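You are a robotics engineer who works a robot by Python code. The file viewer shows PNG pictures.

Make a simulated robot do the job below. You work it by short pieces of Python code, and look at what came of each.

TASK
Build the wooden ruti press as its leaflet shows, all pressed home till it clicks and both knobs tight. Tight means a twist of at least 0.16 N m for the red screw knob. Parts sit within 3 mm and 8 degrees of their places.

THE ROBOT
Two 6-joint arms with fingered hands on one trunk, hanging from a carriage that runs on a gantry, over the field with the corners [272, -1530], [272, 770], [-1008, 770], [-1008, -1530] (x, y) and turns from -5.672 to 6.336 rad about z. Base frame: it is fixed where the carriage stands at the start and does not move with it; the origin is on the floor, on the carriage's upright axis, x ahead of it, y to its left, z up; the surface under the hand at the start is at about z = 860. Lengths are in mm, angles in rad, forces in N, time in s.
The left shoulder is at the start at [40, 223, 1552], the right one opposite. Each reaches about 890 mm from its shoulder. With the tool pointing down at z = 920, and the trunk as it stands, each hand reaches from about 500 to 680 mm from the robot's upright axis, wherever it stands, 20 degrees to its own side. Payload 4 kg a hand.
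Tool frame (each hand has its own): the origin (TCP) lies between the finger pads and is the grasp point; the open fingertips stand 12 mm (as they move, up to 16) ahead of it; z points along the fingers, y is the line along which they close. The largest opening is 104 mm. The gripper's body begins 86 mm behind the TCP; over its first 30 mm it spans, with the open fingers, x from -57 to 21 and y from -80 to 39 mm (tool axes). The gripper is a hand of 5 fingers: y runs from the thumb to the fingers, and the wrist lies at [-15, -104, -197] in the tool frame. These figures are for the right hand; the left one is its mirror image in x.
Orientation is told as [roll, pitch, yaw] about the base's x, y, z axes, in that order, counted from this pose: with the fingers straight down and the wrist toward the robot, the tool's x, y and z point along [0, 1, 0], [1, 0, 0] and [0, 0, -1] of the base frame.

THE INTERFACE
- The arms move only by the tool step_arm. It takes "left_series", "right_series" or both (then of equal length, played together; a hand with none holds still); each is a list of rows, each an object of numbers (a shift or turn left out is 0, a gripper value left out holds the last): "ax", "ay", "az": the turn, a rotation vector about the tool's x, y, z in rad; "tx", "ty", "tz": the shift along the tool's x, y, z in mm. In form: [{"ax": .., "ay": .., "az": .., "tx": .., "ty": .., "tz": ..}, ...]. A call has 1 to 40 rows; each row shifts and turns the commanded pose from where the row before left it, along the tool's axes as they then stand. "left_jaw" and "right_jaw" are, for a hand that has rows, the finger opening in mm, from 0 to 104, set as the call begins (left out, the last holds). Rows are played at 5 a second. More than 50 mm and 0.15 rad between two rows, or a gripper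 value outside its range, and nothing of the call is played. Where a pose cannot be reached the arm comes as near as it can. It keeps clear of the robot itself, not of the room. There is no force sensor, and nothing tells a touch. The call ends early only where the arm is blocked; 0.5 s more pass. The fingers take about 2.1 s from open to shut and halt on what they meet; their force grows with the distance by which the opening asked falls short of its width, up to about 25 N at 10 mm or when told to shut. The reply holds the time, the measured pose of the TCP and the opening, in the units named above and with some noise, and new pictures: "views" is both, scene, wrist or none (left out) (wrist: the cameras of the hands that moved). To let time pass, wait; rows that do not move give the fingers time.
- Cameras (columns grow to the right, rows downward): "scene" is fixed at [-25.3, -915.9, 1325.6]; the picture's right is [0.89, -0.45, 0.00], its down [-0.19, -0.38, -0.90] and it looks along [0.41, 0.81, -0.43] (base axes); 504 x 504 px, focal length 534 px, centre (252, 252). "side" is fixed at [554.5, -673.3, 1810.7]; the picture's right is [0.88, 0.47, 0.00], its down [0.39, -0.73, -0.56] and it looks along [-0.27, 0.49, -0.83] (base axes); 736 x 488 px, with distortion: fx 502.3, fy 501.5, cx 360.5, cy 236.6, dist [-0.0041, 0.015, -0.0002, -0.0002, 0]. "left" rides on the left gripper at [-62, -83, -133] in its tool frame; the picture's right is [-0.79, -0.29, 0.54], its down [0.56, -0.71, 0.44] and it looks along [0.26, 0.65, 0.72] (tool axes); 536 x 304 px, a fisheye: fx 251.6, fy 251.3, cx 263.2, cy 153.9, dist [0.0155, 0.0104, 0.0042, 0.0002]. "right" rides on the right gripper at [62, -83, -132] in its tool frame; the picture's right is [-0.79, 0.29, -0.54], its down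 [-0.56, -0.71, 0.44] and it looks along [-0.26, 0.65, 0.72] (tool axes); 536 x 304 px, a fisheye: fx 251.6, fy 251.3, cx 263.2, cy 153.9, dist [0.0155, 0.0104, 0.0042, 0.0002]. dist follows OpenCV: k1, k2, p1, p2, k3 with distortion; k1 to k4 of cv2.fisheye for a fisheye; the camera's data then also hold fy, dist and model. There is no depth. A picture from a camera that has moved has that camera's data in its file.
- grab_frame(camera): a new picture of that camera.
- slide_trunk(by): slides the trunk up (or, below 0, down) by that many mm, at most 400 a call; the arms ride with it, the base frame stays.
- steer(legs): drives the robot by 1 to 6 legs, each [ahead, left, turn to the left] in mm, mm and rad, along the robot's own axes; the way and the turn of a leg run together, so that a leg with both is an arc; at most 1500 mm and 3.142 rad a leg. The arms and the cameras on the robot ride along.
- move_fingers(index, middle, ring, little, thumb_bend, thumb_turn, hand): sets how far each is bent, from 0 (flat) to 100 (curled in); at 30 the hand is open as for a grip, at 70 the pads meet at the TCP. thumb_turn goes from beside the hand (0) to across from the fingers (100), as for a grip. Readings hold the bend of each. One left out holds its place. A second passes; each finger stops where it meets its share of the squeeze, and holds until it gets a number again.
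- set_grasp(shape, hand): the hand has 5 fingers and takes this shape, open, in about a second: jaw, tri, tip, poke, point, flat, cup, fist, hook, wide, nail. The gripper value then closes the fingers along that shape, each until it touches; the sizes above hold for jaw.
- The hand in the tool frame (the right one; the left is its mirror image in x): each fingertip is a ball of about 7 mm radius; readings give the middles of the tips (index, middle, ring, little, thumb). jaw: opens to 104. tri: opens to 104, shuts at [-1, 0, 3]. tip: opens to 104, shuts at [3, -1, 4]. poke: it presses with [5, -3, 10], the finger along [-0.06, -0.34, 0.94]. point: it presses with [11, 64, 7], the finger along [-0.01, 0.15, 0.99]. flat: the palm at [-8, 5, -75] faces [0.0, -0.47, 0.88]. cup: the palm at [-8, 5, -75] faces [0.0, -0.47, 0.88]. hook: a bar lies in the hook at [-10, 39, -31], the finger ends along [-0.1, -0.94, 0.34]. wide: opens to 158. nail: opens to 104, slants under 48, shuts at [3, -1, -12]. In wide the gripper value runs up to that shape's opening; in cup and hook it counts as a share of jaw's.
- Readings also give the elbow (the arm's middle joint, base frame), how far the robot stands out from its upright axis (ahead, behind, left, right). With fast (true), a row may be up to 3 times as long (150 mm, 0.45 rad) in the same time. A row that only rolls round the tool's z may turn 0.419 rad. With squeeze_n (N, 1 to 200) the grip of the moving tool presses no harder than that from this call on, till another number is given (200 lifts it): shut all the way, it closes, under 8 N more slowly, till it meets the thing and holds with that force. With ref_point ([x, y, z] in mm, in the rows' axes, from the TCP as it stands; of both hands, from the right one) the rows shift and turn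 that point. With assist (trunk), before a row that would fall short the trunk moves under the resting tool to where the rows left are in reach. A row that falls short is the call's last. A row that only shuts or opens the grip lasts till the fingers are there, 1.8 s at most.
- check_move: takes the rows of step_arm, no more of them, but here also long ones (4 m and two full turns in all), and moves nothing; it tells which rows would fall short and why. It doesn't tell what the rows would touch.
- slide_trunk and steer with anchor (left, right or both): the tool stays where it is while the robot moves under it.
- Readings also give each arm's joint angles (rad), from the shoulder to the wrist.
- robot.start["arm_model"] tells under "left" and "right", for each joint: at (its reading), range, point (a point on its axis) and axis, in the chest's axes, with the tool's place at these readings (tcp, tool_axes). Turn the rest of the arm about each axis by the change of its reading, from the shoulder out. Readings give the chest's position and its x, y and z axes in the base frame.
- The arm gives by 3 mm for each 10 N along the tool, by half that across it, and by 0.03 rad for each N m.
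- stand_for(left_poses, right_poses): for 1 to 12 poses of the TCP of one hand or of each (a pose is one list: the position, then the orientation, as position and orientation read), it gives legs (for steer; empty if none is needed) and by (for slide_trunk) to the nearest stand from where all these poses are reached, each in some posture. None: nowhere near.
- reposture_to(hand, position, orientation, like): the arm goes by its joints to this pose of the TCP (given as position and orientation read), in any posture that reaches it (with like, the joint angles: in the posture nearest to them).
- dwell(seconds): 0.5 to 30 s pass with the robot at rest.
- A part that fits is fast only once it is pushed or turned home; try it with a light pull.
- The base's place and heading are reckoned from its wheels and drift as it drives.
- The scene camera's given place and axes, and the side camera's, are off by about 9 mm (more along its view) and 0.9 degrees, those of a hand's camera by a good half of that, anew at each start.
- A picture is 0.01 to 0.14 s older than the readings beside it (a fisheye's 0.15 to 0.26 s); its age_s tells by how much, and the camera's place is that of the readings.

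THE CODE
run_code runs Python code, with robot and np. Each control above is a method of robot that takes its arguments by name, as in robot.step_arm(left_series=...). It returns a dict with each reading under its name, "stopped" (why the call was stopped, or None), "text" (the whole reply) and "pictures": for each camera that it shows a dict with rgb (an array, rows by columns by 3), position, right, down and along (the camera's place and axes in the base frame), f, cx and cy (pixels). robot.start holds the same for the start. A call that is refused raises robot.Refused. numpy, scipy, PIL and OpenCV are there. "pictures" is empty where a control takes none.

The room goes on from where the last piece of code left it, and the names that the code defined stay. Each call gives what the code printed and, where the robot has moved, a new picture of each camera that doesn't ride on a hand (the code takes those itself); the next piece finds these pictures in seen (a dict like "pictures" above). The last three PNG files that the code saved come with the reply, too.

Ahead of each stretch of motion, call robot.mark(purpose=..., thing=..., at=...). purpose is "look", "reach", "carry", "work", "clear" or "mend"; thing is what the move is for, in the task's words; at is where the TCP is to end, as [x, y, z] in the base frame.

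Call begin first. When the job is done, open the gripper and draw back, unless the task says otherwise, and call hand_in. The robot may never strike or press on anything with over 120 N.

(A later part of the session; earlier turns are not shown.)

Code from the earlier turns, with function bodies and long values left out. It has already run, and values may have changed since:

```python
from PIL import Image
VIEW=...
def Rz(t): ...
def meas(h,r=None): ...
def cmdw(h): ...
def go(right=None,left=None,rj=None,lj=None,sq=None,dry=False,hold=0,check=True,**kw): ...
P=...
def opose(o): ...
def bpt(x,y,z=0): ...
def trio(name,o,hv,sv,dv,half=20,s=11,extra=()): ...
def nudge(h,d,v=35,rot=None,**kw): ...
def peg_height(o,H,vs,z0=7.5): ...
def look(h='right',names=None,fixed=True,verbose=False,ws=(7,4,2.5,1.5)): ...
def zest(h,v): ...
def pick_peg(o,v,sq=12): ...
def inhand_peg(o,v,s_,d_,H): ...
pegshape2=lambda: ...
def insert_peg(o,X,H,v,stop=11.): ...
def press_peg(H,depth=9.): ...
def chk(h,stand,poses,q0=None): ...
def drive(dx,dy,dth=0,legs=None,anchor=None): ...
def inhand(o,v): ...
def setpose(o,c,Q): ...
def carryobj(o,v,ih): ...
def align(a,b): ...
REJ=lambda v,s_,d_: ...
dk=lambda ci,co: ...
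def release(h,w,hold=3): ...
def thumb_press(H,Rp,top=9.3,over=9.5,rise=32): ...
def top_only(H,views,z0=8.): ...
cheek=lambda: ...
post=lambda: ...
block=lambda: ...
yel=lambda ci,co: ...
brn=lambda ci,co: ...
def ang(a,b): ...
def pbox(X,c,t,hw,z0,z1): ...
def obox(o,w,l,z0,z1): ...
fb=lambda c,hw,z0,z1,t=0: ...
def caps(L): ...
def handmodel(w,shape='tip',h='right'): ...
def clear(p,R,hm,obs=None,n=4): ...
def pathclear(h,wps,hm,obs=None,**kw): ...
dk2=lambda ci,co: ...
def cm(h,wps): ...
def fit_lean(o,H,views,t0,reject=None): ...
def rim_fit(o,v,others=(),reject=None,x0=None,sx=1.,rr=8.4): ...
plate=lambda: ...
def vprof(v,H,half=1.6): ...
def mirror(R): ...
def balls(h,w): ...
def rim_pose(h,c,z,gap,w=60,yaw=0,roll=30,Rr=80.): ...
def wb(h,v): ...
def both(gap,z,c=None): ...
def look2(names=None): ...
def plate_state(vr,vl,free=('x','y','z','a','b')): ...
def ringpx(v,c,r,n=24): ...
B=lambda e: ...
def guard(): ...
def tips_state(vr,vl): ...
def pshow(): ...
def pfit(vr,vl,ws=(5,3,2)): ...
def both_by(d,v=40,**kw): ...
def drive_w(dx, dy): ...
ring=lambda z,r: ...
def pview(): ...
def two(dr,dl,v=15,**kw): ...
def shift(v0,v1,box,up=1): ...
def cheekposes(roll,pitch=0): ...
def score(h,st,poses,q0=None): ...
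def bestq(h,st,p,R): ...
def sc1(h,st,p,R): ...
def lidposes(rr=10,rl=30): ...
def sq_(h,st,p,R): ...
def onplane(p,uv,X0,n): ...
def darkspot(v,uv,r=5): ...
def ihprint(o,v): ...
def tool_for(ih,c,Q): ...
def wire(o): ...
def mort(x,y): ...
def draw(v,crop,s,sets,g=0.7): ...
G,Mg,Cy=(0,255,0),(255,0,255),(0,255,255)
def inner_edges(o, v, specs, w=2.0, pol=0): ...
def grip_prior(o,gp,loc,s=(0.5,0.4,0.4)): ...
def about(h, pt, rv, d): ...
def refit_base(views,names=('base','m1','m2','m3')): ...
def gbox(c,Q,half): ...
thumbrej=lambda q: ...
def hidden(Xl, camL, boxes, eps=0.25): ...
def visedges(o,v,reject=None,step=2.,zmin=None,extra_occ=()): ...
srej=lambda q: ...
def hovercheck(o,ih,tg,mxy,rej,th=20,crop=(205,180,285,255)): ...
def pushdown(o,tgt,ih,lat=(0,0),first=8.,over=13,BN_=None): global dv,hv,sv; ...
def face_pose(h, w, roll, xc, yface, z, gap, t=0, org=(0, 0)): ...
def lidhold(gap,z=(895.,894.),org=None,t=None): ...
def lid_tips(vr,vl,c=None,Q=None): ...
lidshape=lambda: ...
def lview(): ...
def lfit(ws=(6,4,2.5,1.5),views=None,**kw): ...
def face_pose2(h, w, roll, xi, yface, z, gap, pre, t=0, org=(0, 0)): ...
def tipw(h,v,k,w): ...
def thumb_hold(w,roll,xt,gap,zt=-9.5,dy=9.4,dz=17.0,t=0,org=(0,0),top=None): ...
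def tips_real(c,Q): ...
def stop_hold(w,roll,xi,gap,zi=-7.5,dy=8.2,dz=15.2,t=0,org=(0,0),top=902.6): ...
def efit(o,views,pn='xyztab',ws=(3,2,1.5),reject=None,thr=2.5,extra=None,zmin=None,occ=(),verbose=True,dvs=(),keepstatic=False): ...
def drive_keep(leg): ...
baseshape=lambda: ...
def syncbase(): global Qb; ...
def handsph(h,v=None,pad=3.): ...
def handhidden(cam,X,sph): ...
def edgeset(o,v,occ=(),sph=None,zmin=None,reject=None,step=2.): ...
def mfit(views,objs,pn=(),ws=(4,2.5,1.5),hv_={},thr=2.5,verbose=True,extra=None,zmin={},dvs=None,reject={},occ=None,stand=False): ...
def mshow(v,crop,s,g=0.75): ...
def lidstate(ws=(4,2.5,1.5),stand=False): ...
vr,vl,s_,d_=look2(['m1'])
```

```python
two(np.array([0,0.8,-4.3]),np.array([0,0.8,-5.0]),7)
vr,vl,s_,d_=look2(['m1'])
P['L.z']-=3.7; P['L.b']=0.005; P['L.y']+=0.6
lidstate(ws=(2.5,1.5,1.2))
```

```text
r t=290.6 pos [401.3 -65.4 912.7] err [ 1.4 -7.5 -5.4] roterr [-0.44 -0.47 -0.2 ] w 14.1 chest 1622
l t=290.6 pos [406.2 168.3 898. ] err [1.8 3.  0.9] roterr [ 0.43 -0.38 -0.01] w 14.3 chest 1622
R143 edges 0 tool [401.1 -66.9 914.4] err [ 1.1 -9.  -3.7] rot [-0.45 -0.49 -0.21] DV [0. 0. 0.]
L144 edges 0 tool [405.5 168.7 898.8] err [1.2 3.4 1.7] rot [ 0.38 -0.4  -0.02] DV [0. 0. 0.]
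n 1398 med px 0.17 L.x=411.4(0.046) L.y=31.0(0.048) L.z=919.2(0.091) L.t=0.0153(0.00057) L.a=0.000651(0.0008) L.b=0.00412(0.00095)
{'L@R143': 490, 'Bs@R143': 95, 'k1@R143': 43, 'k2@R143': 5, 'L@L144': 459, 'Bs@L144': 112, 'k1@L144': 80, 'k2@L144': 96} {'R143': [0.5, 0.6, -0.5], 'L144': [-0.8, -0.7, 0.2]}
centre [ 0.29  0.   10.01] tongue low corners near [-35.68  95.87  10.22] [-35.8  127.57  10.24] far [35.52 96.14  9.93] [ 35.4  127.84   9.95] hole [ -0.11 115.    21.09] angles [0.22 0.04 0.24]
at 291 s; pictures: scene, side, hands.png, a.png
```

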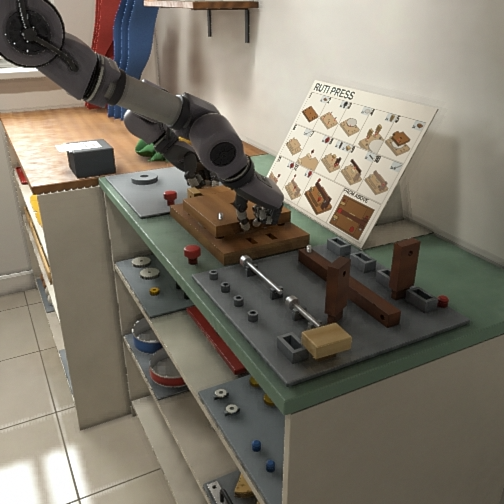

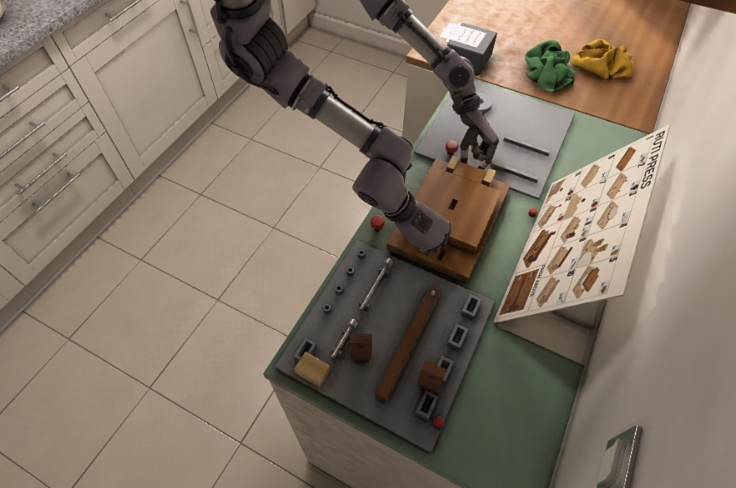

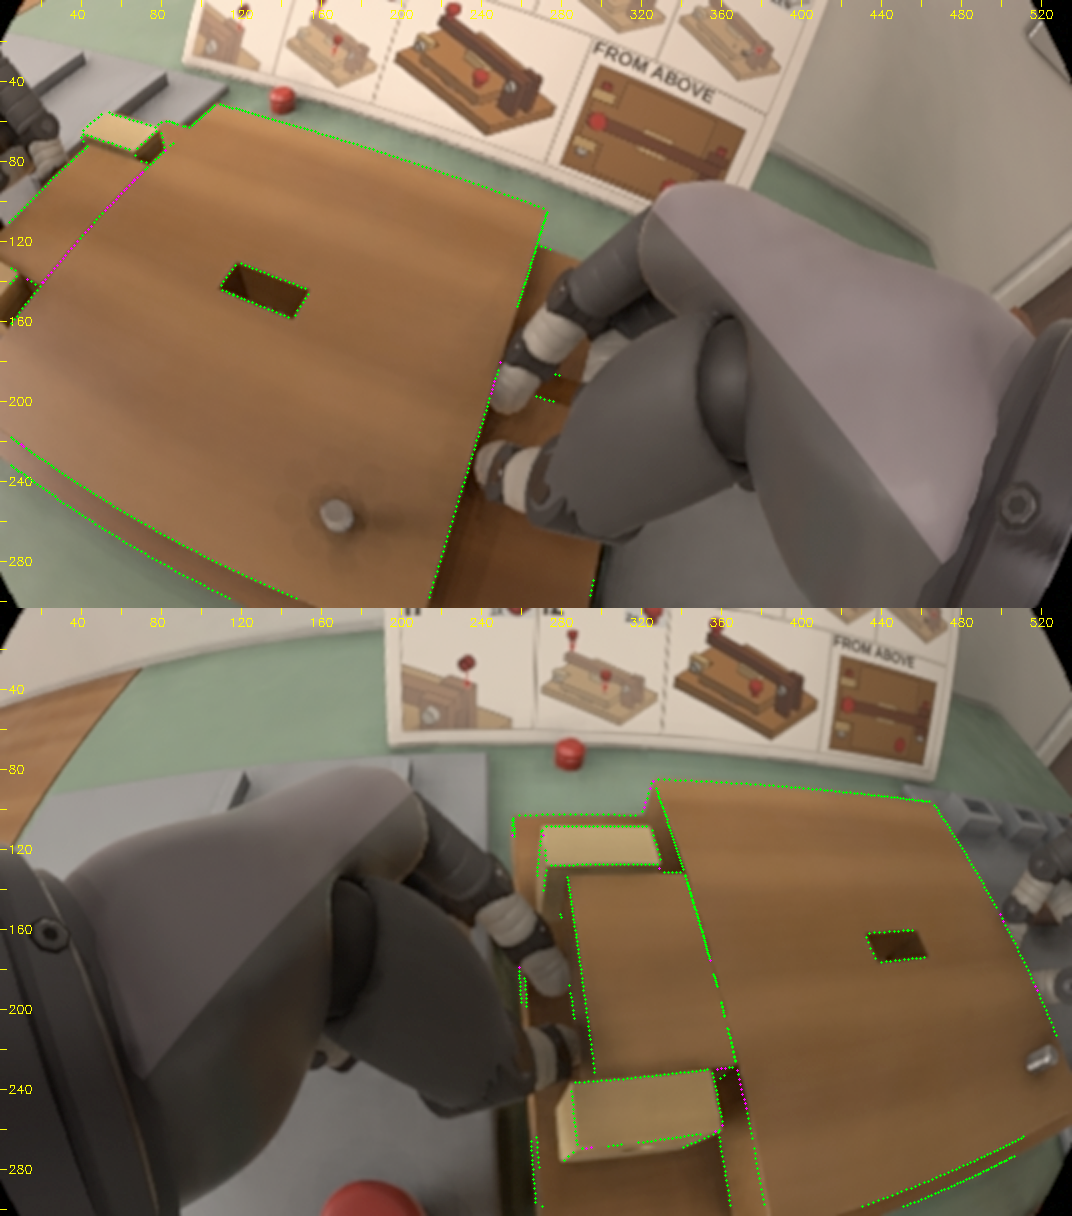

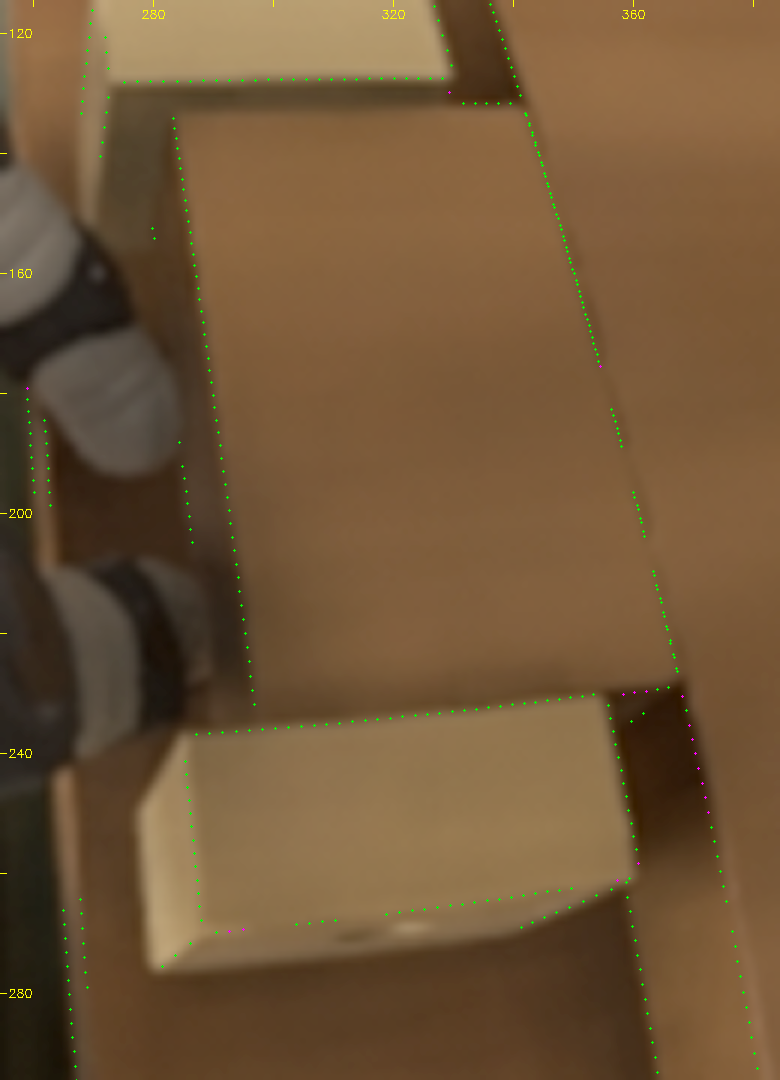

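```python
ims=[]
for v in ['L130','L132','L134','L136','L138','L140']:
    ims.append(draw(v,(250,190,400,300),4,[],g=0.6))
Image.fromarray(np.vstack([np.hstack(ims[:3]),np.hstack(ims[3:])])).save('a.png')
ims=[]
for v in ['S131','S135','S137','S143']:
    ims.append(draw(v,(160,150,320,270),5,[],g=0.6))
Image.fromarray(np.vstack([np.hstack(ims[:2]),np.hstack(ims[2:])])).save('b.png')
```

```text
at 291 s; pictures: a.png, b.png
```

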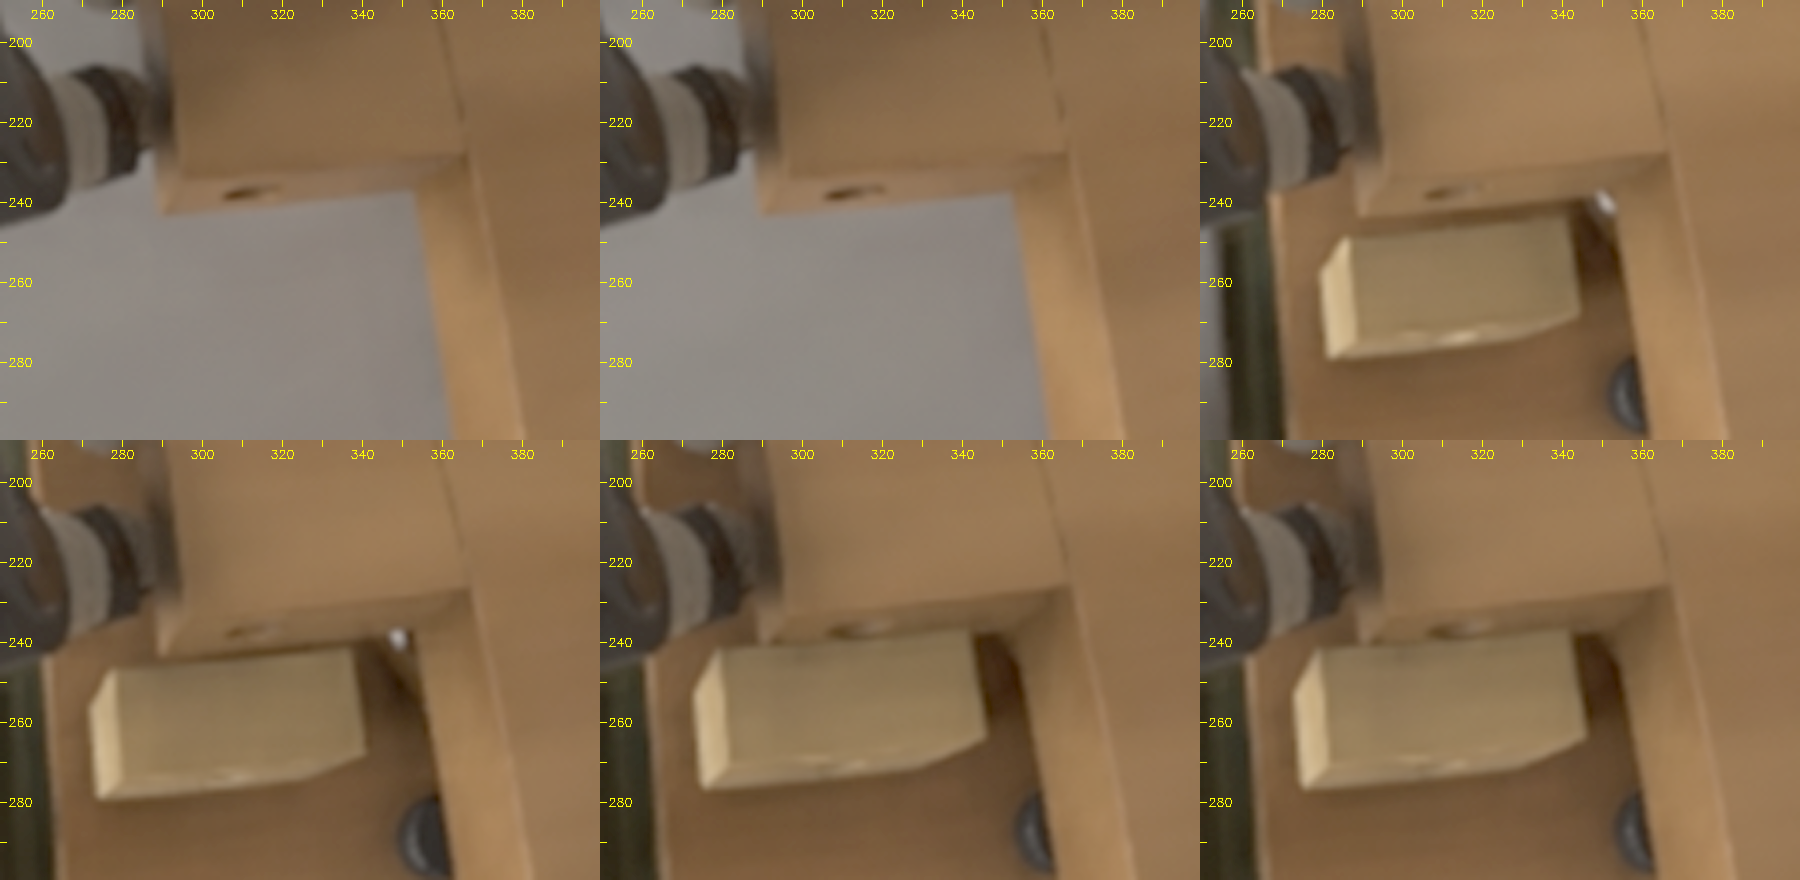

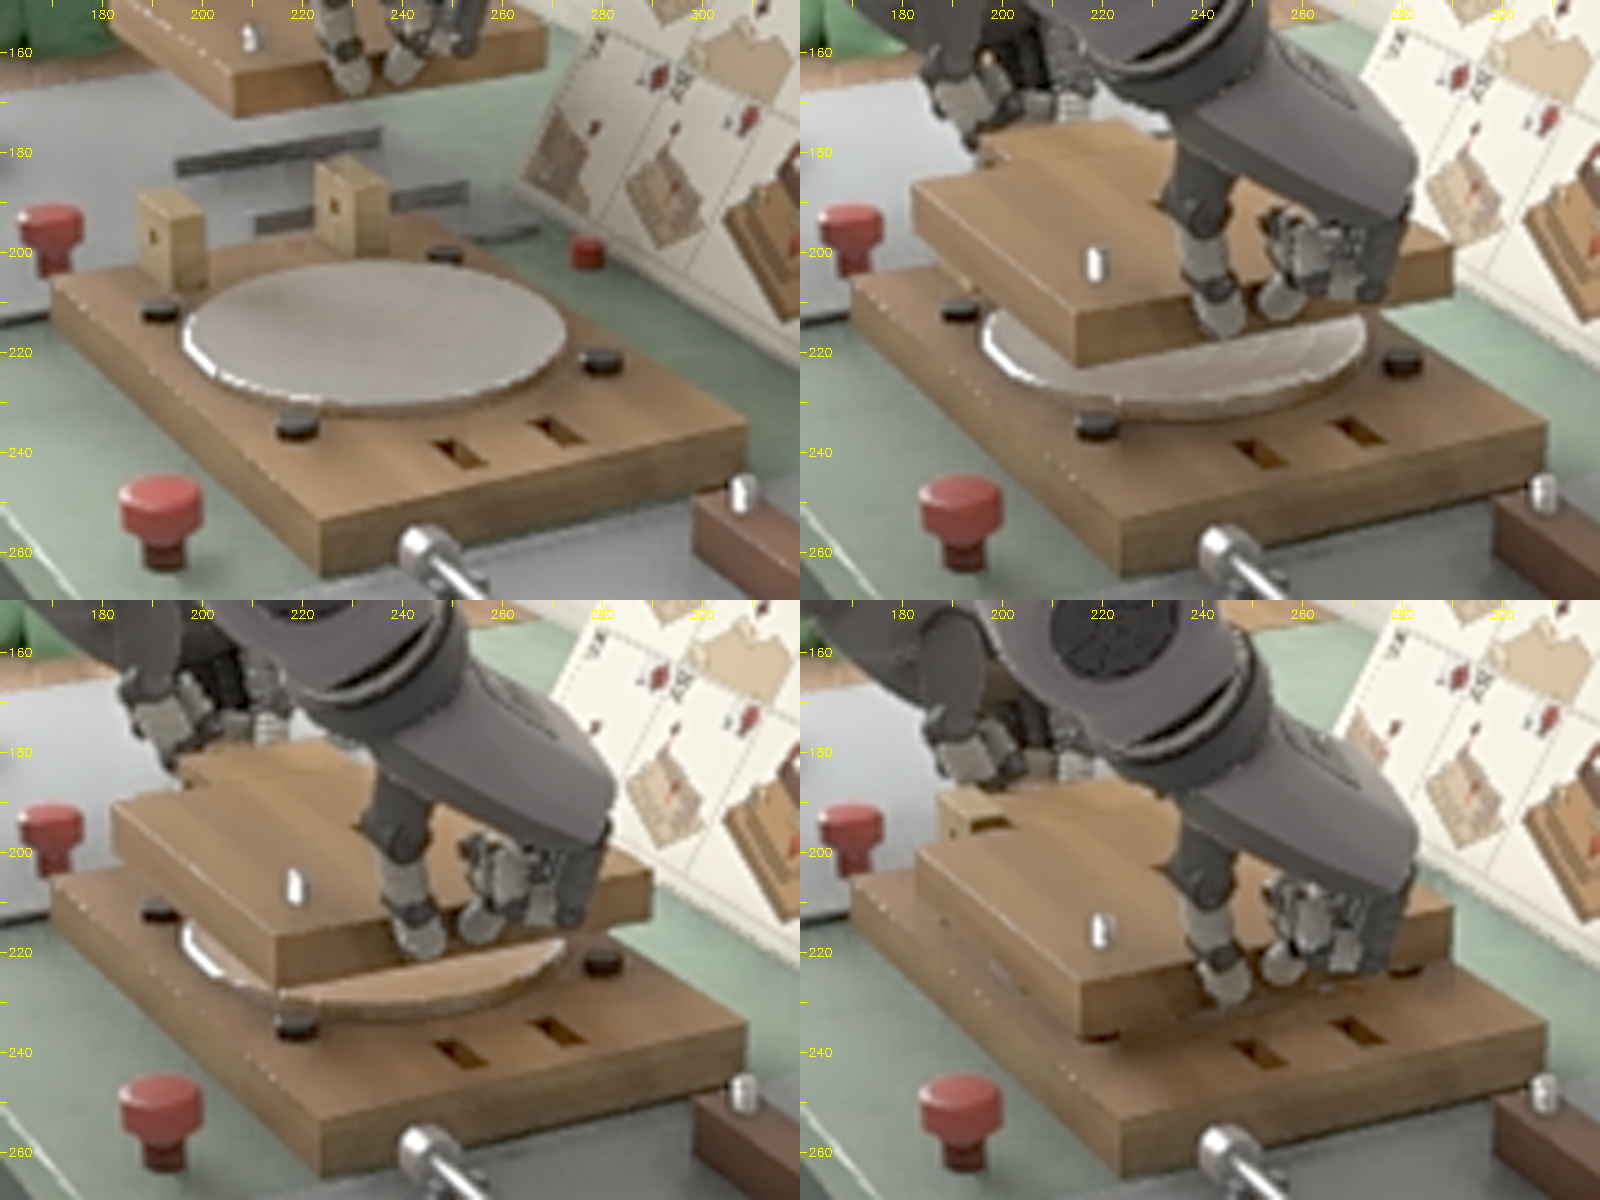

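```python
c,Q=opose('L')
def L_(X): return c+np.asarray(X,float)@Q.T
th=np.linspace(0,2*np.pi,24,endpoint=False)
top=L_([[x,-85.3,0] for x in np.linspace(-85.3,85.3,30)]+[[-85.3,y,0] for y in np.linspace(-85.3,85.3,20)])
bot=top-[0,0,22]
bt=np.array([bpt(x,-142.2,0) for x in np.linspace(-95.2,95.2,30)]+[bpt(-95.2,y,0) for y in np.linspace(-142.2,142.2,30)])
hole=lambda x,z:np.array([bpt(x,115+4.5*np.cos(t),z+4.5*np.sin(t)) for t in th])
a=draw('S143',(165,175,315,275),10,[(top,G),(bot,Mg),(bt,G),(bt-[0,0,28],Mg),(bt-[0,0,24],Cy)],g=0.6)
Image.fromarray(a).save('a.png')
ck=lambda x:np.array([bpt(x,95+40*s,z) for s in np.linspace(0,1,8) for z in (0,36)]+[bpt(x,y,z) for y in (95,135) for z in np.linspace(0,36,10)])
b=draw('S131',(180,175,245,215),22,[(hole(-53.8,19),G),(hole(36.2,19),G),(ck(-53.8),Mg),(ck(36.2),Mg)],g=0.6)
Image.fromarray(b).save('b.png')
print([k for k in VIEW if k[0]=='R' and 40<int(''.join(ch for ch in k if ch.isdigit()) or 0)<100])
```

```text
['R41', 'R42', 'R43', 'R44', 'R45', 'R46', 'R47', 'R48', 'R49', 'R50', 'R51', 'R52', 'R53', 'R54', 'R55', 'R57', 'R59', 'R61', 'R63', 'R65', 'R67', 'R69', 'R71', 'R73', 'R75', 'R77', 'R78', 'R79', 'R80', 'R81', 'R82', 'R83', 'R84', 'R85', 'R86', 'R87', 'R88', 'R89', 'R90', 'R91', 'R92', 'R93', 'R94', 'R95', 'R96', 'R97', 'R99']
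at 291 s; pictures: a.png, b.png
```

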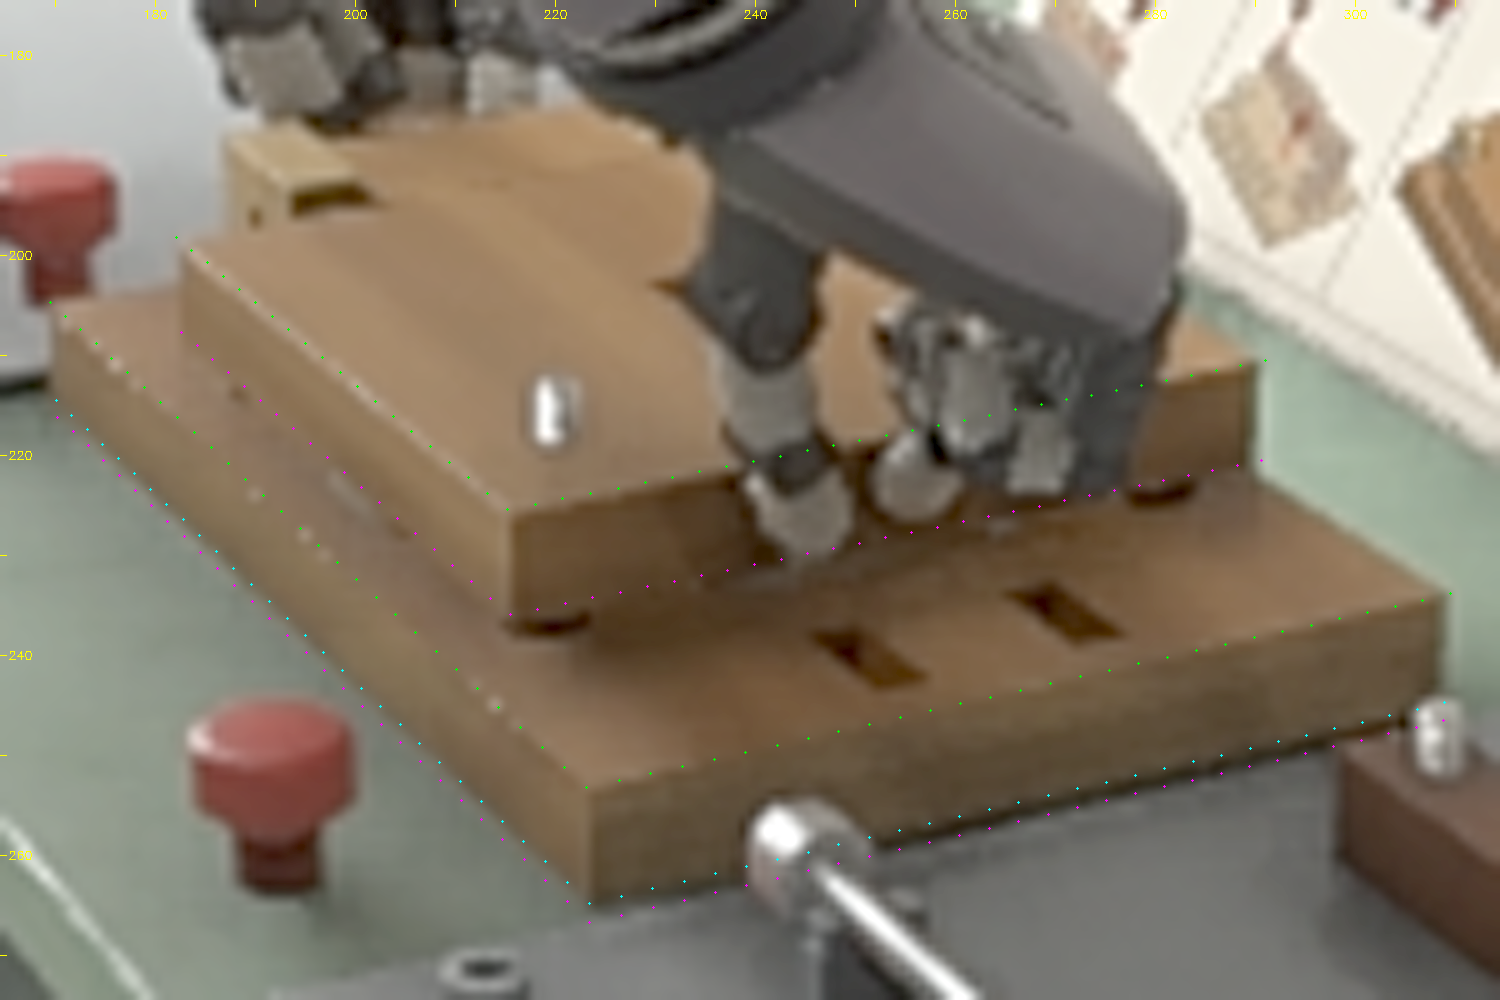

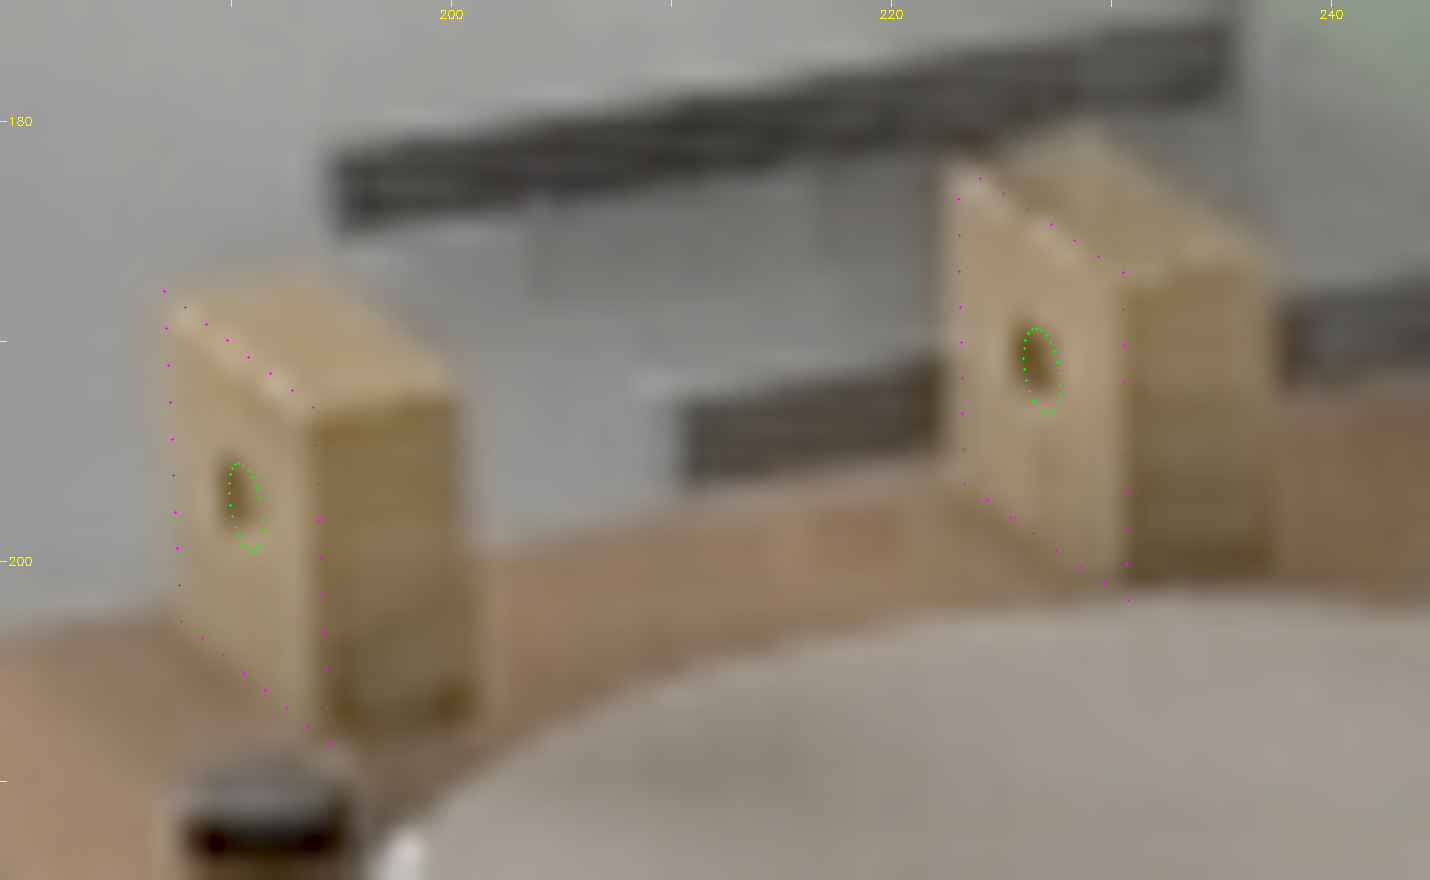

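```python
robot.mark(purpose='clear',thing='lid',at=[400,-80,914])
two(np.array([0,-5.5,0.5]),np.array([0,4.5,0.8]),5)
vr,vl,s_,d_=look2(['m1'])
lidstate(ws=(2.5,1.5,1.2))
```

```text
r t=292.2 pos [399.9 -66.7 912.9] err [-0.1 -3.3 -5.7] roterr [ 0.04 -0.15  0.01] w 11.9 chest 1622
l t=292.2 pos [406.  171.1 898.2] err [1.6 1.3 0.3] roterr [ 0.16 -0.45  0.04] w 14.2 chest 1622
R145 edges 0 tool [400.6 -66.4 912.5] err [ 0.7 -3.  -6.1] rot [-0.05 -0.21 -0.09] DV [0. 0. 0.]
L146 edges 0 tool [406.9 169.3 898.8] err [ 2.6 -0.5  1. ] rot [ 0.15 -0.44  0.01] DV [0. 0. 0.]
n 1432 med px 0.17 L.x=411.7(0.046) L.y=30.6(0.048) L.z=919.0(0.092) L.t=0.0201(0.00056) L.a=-0.00127(0.00081) L.b=0.00275(0.00095)
{'L@R145': 503, 'Bs@R145': 96, 'k1@R145': 44, 'k2@R145': 8, 'L@L146': 472, 'Bs@L146': 113, 'k1@L146': 81, 'k2@L146': 97} {'R145': [-0.5, -1.4, 0.9], 'L146': [-1.7, -0.5, 0.1]}
centre [ 0.58 -0.47  9.74] tongue low corners near [-35.86  95.22   9.71] [-36.14 126.92   9.67] far [35.34 95.84  9.52] [ 35.06 127.54   9.47] hole [ -0.4  114.54  20.59] angles [ 0.5  -0.07  0.16]
at 292 s; pictures: scene, side, hands.png, a.png
```

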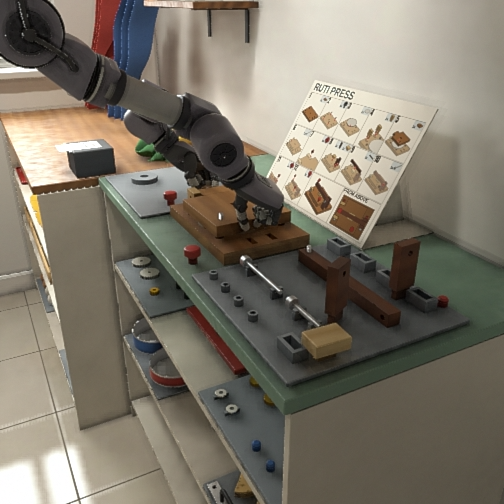

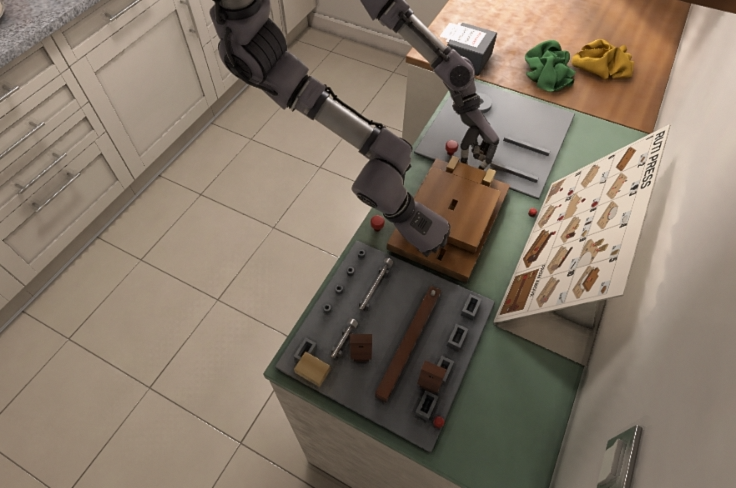

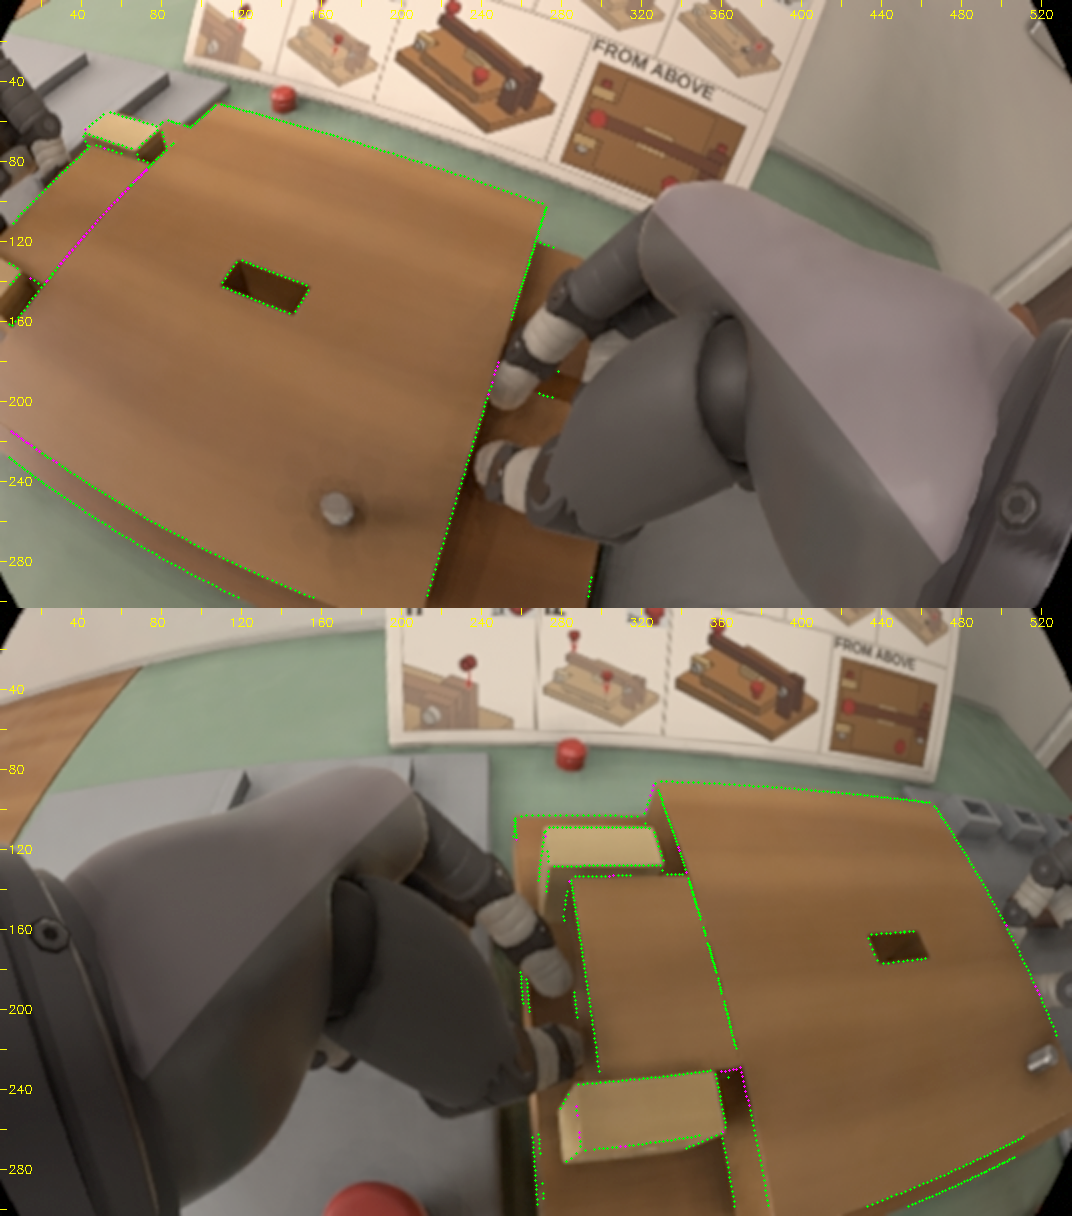

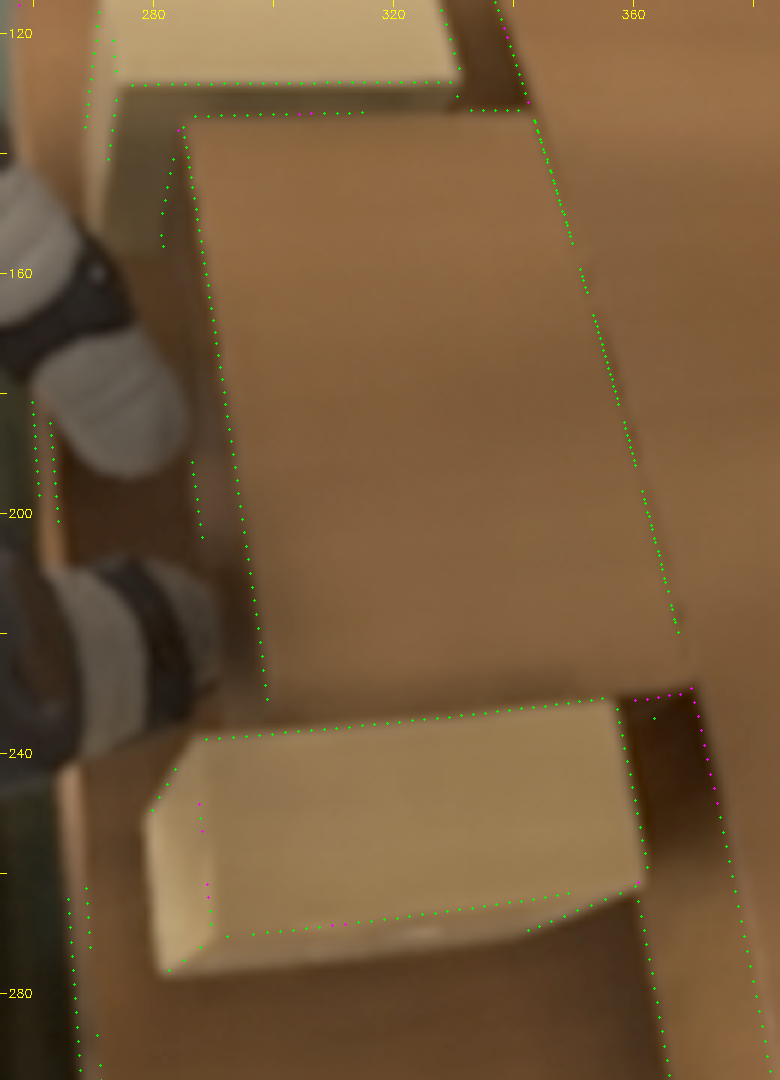

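```python
cr,Cr=cmdw('right'); cl,Cl=cmdw('left')
piv=bpt(7,135,9); Rr_=Rz(np.radians(-3.5))
go(right=[(cr+[-2.0,-1.8,0],Cr,3)],left=[(piv+Rr_@(cl-piv)+[0,2.8,0.5],Rr_@Cl,4)])
vr,vl,s_,d_=look2(['m1'])
lidstate(ws=(2.5,1.5,1.2))
```

```text
r t=294.2 pos [399.3 -67.9 912.4] err [ 1.3 -2.7 -6.2] roterr [ 0.04 -0.15  0.01] w 12.7 chest 1622
l t=294.2 pos [406.1 171.8 899.1] err [ 1.5 -1.5  0.7] roterr [ 0.05 -0.65  0.23] w 17.6 chest 1622
R147 edges 0 tool [398.6 -68.6 913.1] err [ 0.7 -3.4 -5.5] rot [ 0.04 -0.21 -0.05] DV [0. 0. 0.]
L148 edges 0 tool [405.3 173.1 898.7] err [ 0.8 -0.3  0.3] rot [ 0.05 -0.56  0.18] DV [0. 0. 0.]
n 1569 med px 0.17 L.x=411.7(0.043) L.y=30.4(0.05) L.z=918.9(0.09) L.t=0.0218(0.00052) L.a=-0.00196(0.0008) L.b=0.00248(0.00092)
{'L@R147': 613, 'Bs@R147': 96, 'k1@R147': 42, 'k2@R147': 9, 'L@L148': 485, 'Bs@L148': 127, 'k1@L148': 79, 'k2@L148': 100} {'R147': [-0.4, -1.0, -0.1], 'L148': [-0.4, -2.0, 0.5]}
centre [ 0.56 -0.63  9.69] tongue low corners near [-36.04  94.99   9.59] [-36.36 126.69   9.53] far [35.16 95.73  9.41] [ 34.83 127.43   9.35] hole [ -0.61 114.38  20.46] angles [ 0.59 -0.11  0.14]
at 294 s; pictures: scene, side, hands.png, a.png
```

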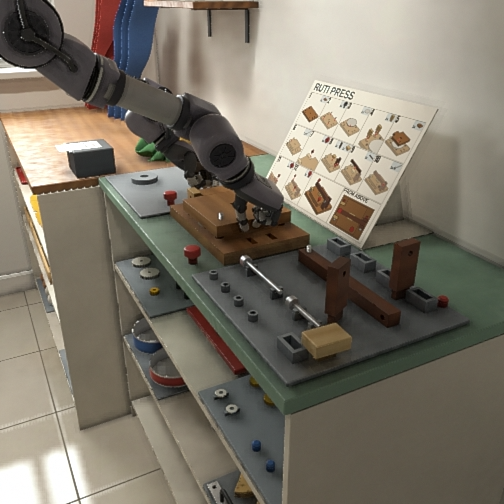

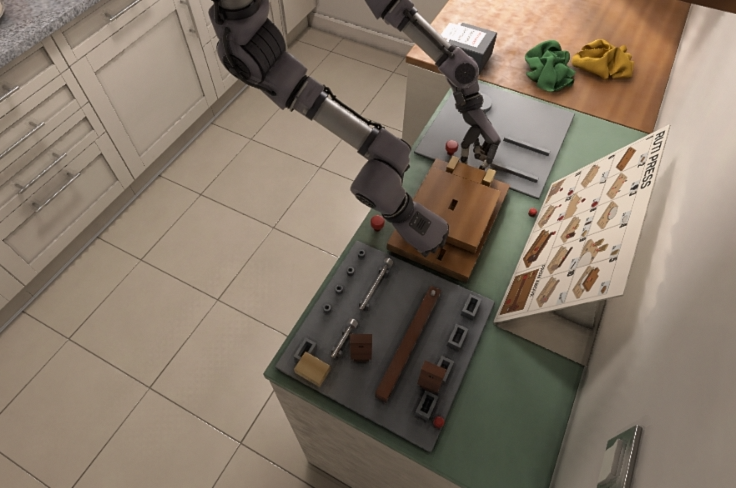

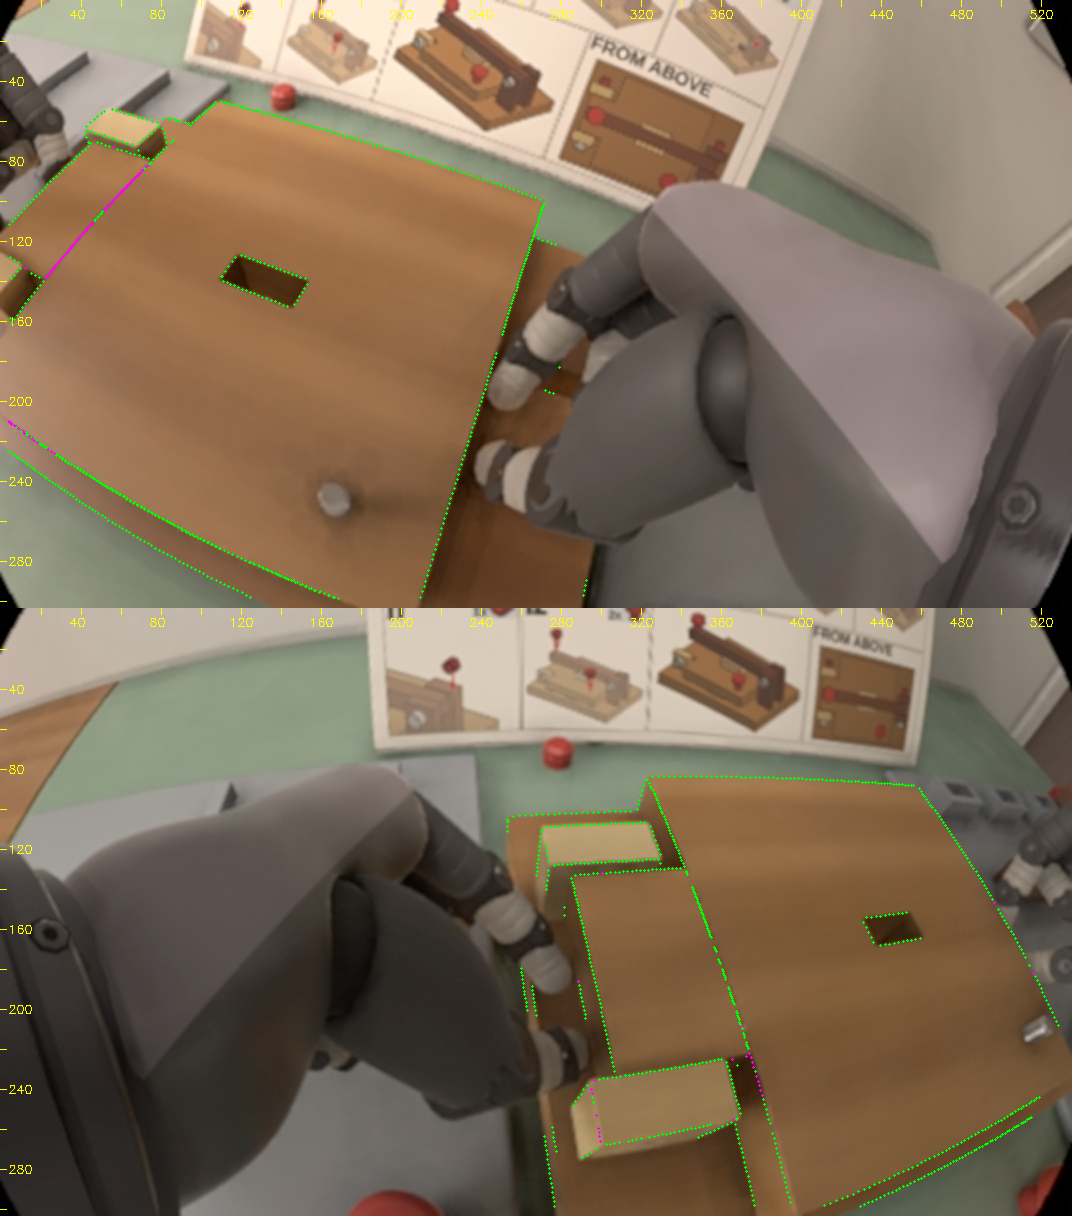

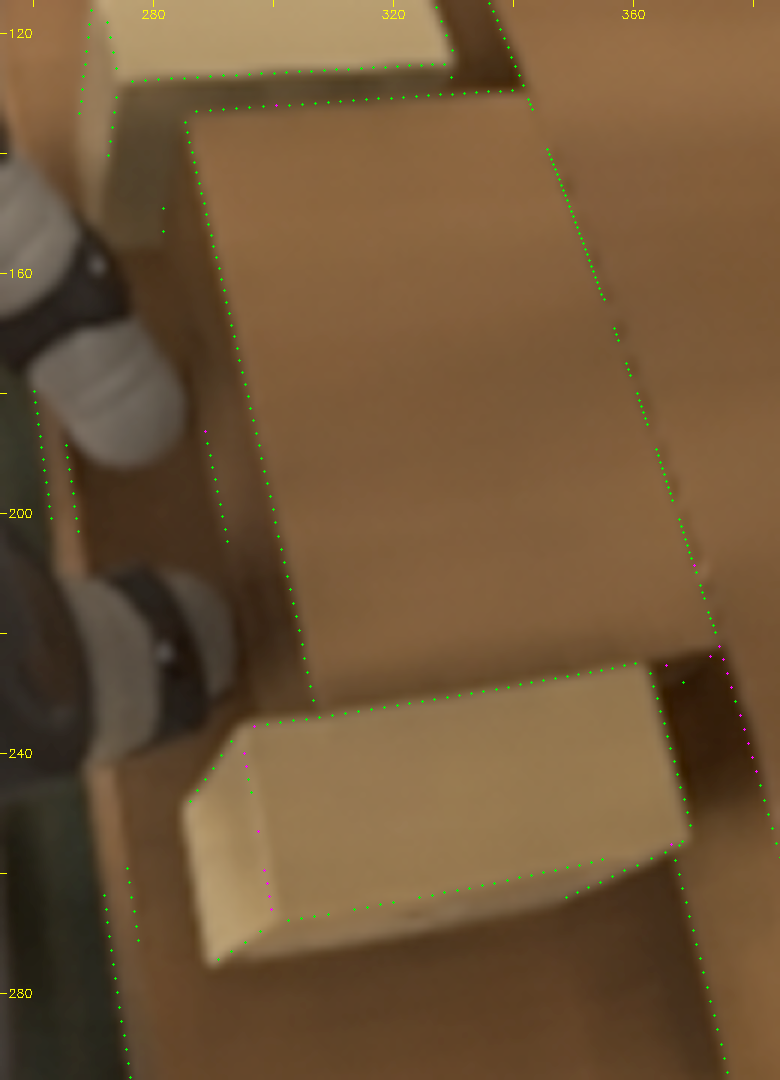

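```python
c,Q=opose('L'); lid_tips(vr,vl,c,Q)
robot.mark(purpose='carry',thing='lid',at=[397,-66,912])
nudge('right',[-2.0,3.6,0],3)
vr,vl,s_,d_=look2(['m1'])
lidstate(ws=(2.5,1.5,1.2)); c,Q=opose('L'); lid_tips(vr,vl,c,Q)
```

```text
right x [ -2.4 -29.8] gap [1.  4.5] z rel top [-9.6 -9.7] [[7.3, 13.5, 4.4], [0.8, -13.8, 2.9]]
left x [ 12.1 -19.5] gap [0.3 0.6] z rel top [-22.4 -20.3] [[-6.8, 13.9, 2.7], [0.8, -16.5, 3.1]]
r t=296.1 pos [396.6 -65.9 913.1] err [ 0.7 -4.3 -5.5] roterr [ 0.04 -0.1  -0.16] w 11.9 chest 1622
R149 edges 0 tool [398.1 -64.9 911.7] err [ 2.1 -3.3 -6.8] rot [-0.08 -0.17 -0.12] DV [0. 0. 0.]
L150 edges 0 tool [407.3 173.8 899.6] err [2.7 0.5 1.2] rot [ 0.22 -0.7   0.22] DV [0. 0. 0.]
n 1305 med px 0.19 L.x=411.4(0.051) L.y=31.9(0.06) L.z=918.8(0.093) L.t=0.0127(0.00062) L.a=0.000842(0.00084) L.b=0.00448(0.001)
{'L@R149': 592, 'Bs@R149': 96, 'k1@R149': 42, 'k2@R149': 13, 'L@L150': 342, 'Bs@L150': 104, 'k1@L150': 78, 'k2@L150': 20} {'R149': [-0.4, -2.2, 0.7], 'L150': [-1.2, -0.7, -1.3]}
centre [0.28 0.93 9.62] tongue low corners near [-35.44  96.88   9.86] [-35.48 128.58   9.89] far [35.76 96.97  9.54] [ 35.72 128.67   9.57] hole [  0.18 115.92  20.72] angles [0.07 0.05 0.26]
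right x [ -1.9 -29.3] gap [-0.8  3. ] z rel top [-10.  -10.1] [[6.9, 11.9, 4.1], [0.8, -13.8, 2.9]]
left x [ 12.2 -19.4] gap [-0.9 -0.7] z rel top [-23.4 -21.5] [[-7.9, 14.3, 3.8], [0.8, -16.5, 3.1]]
at 296 s; pictures: scene, side, hands.png, a.png
```

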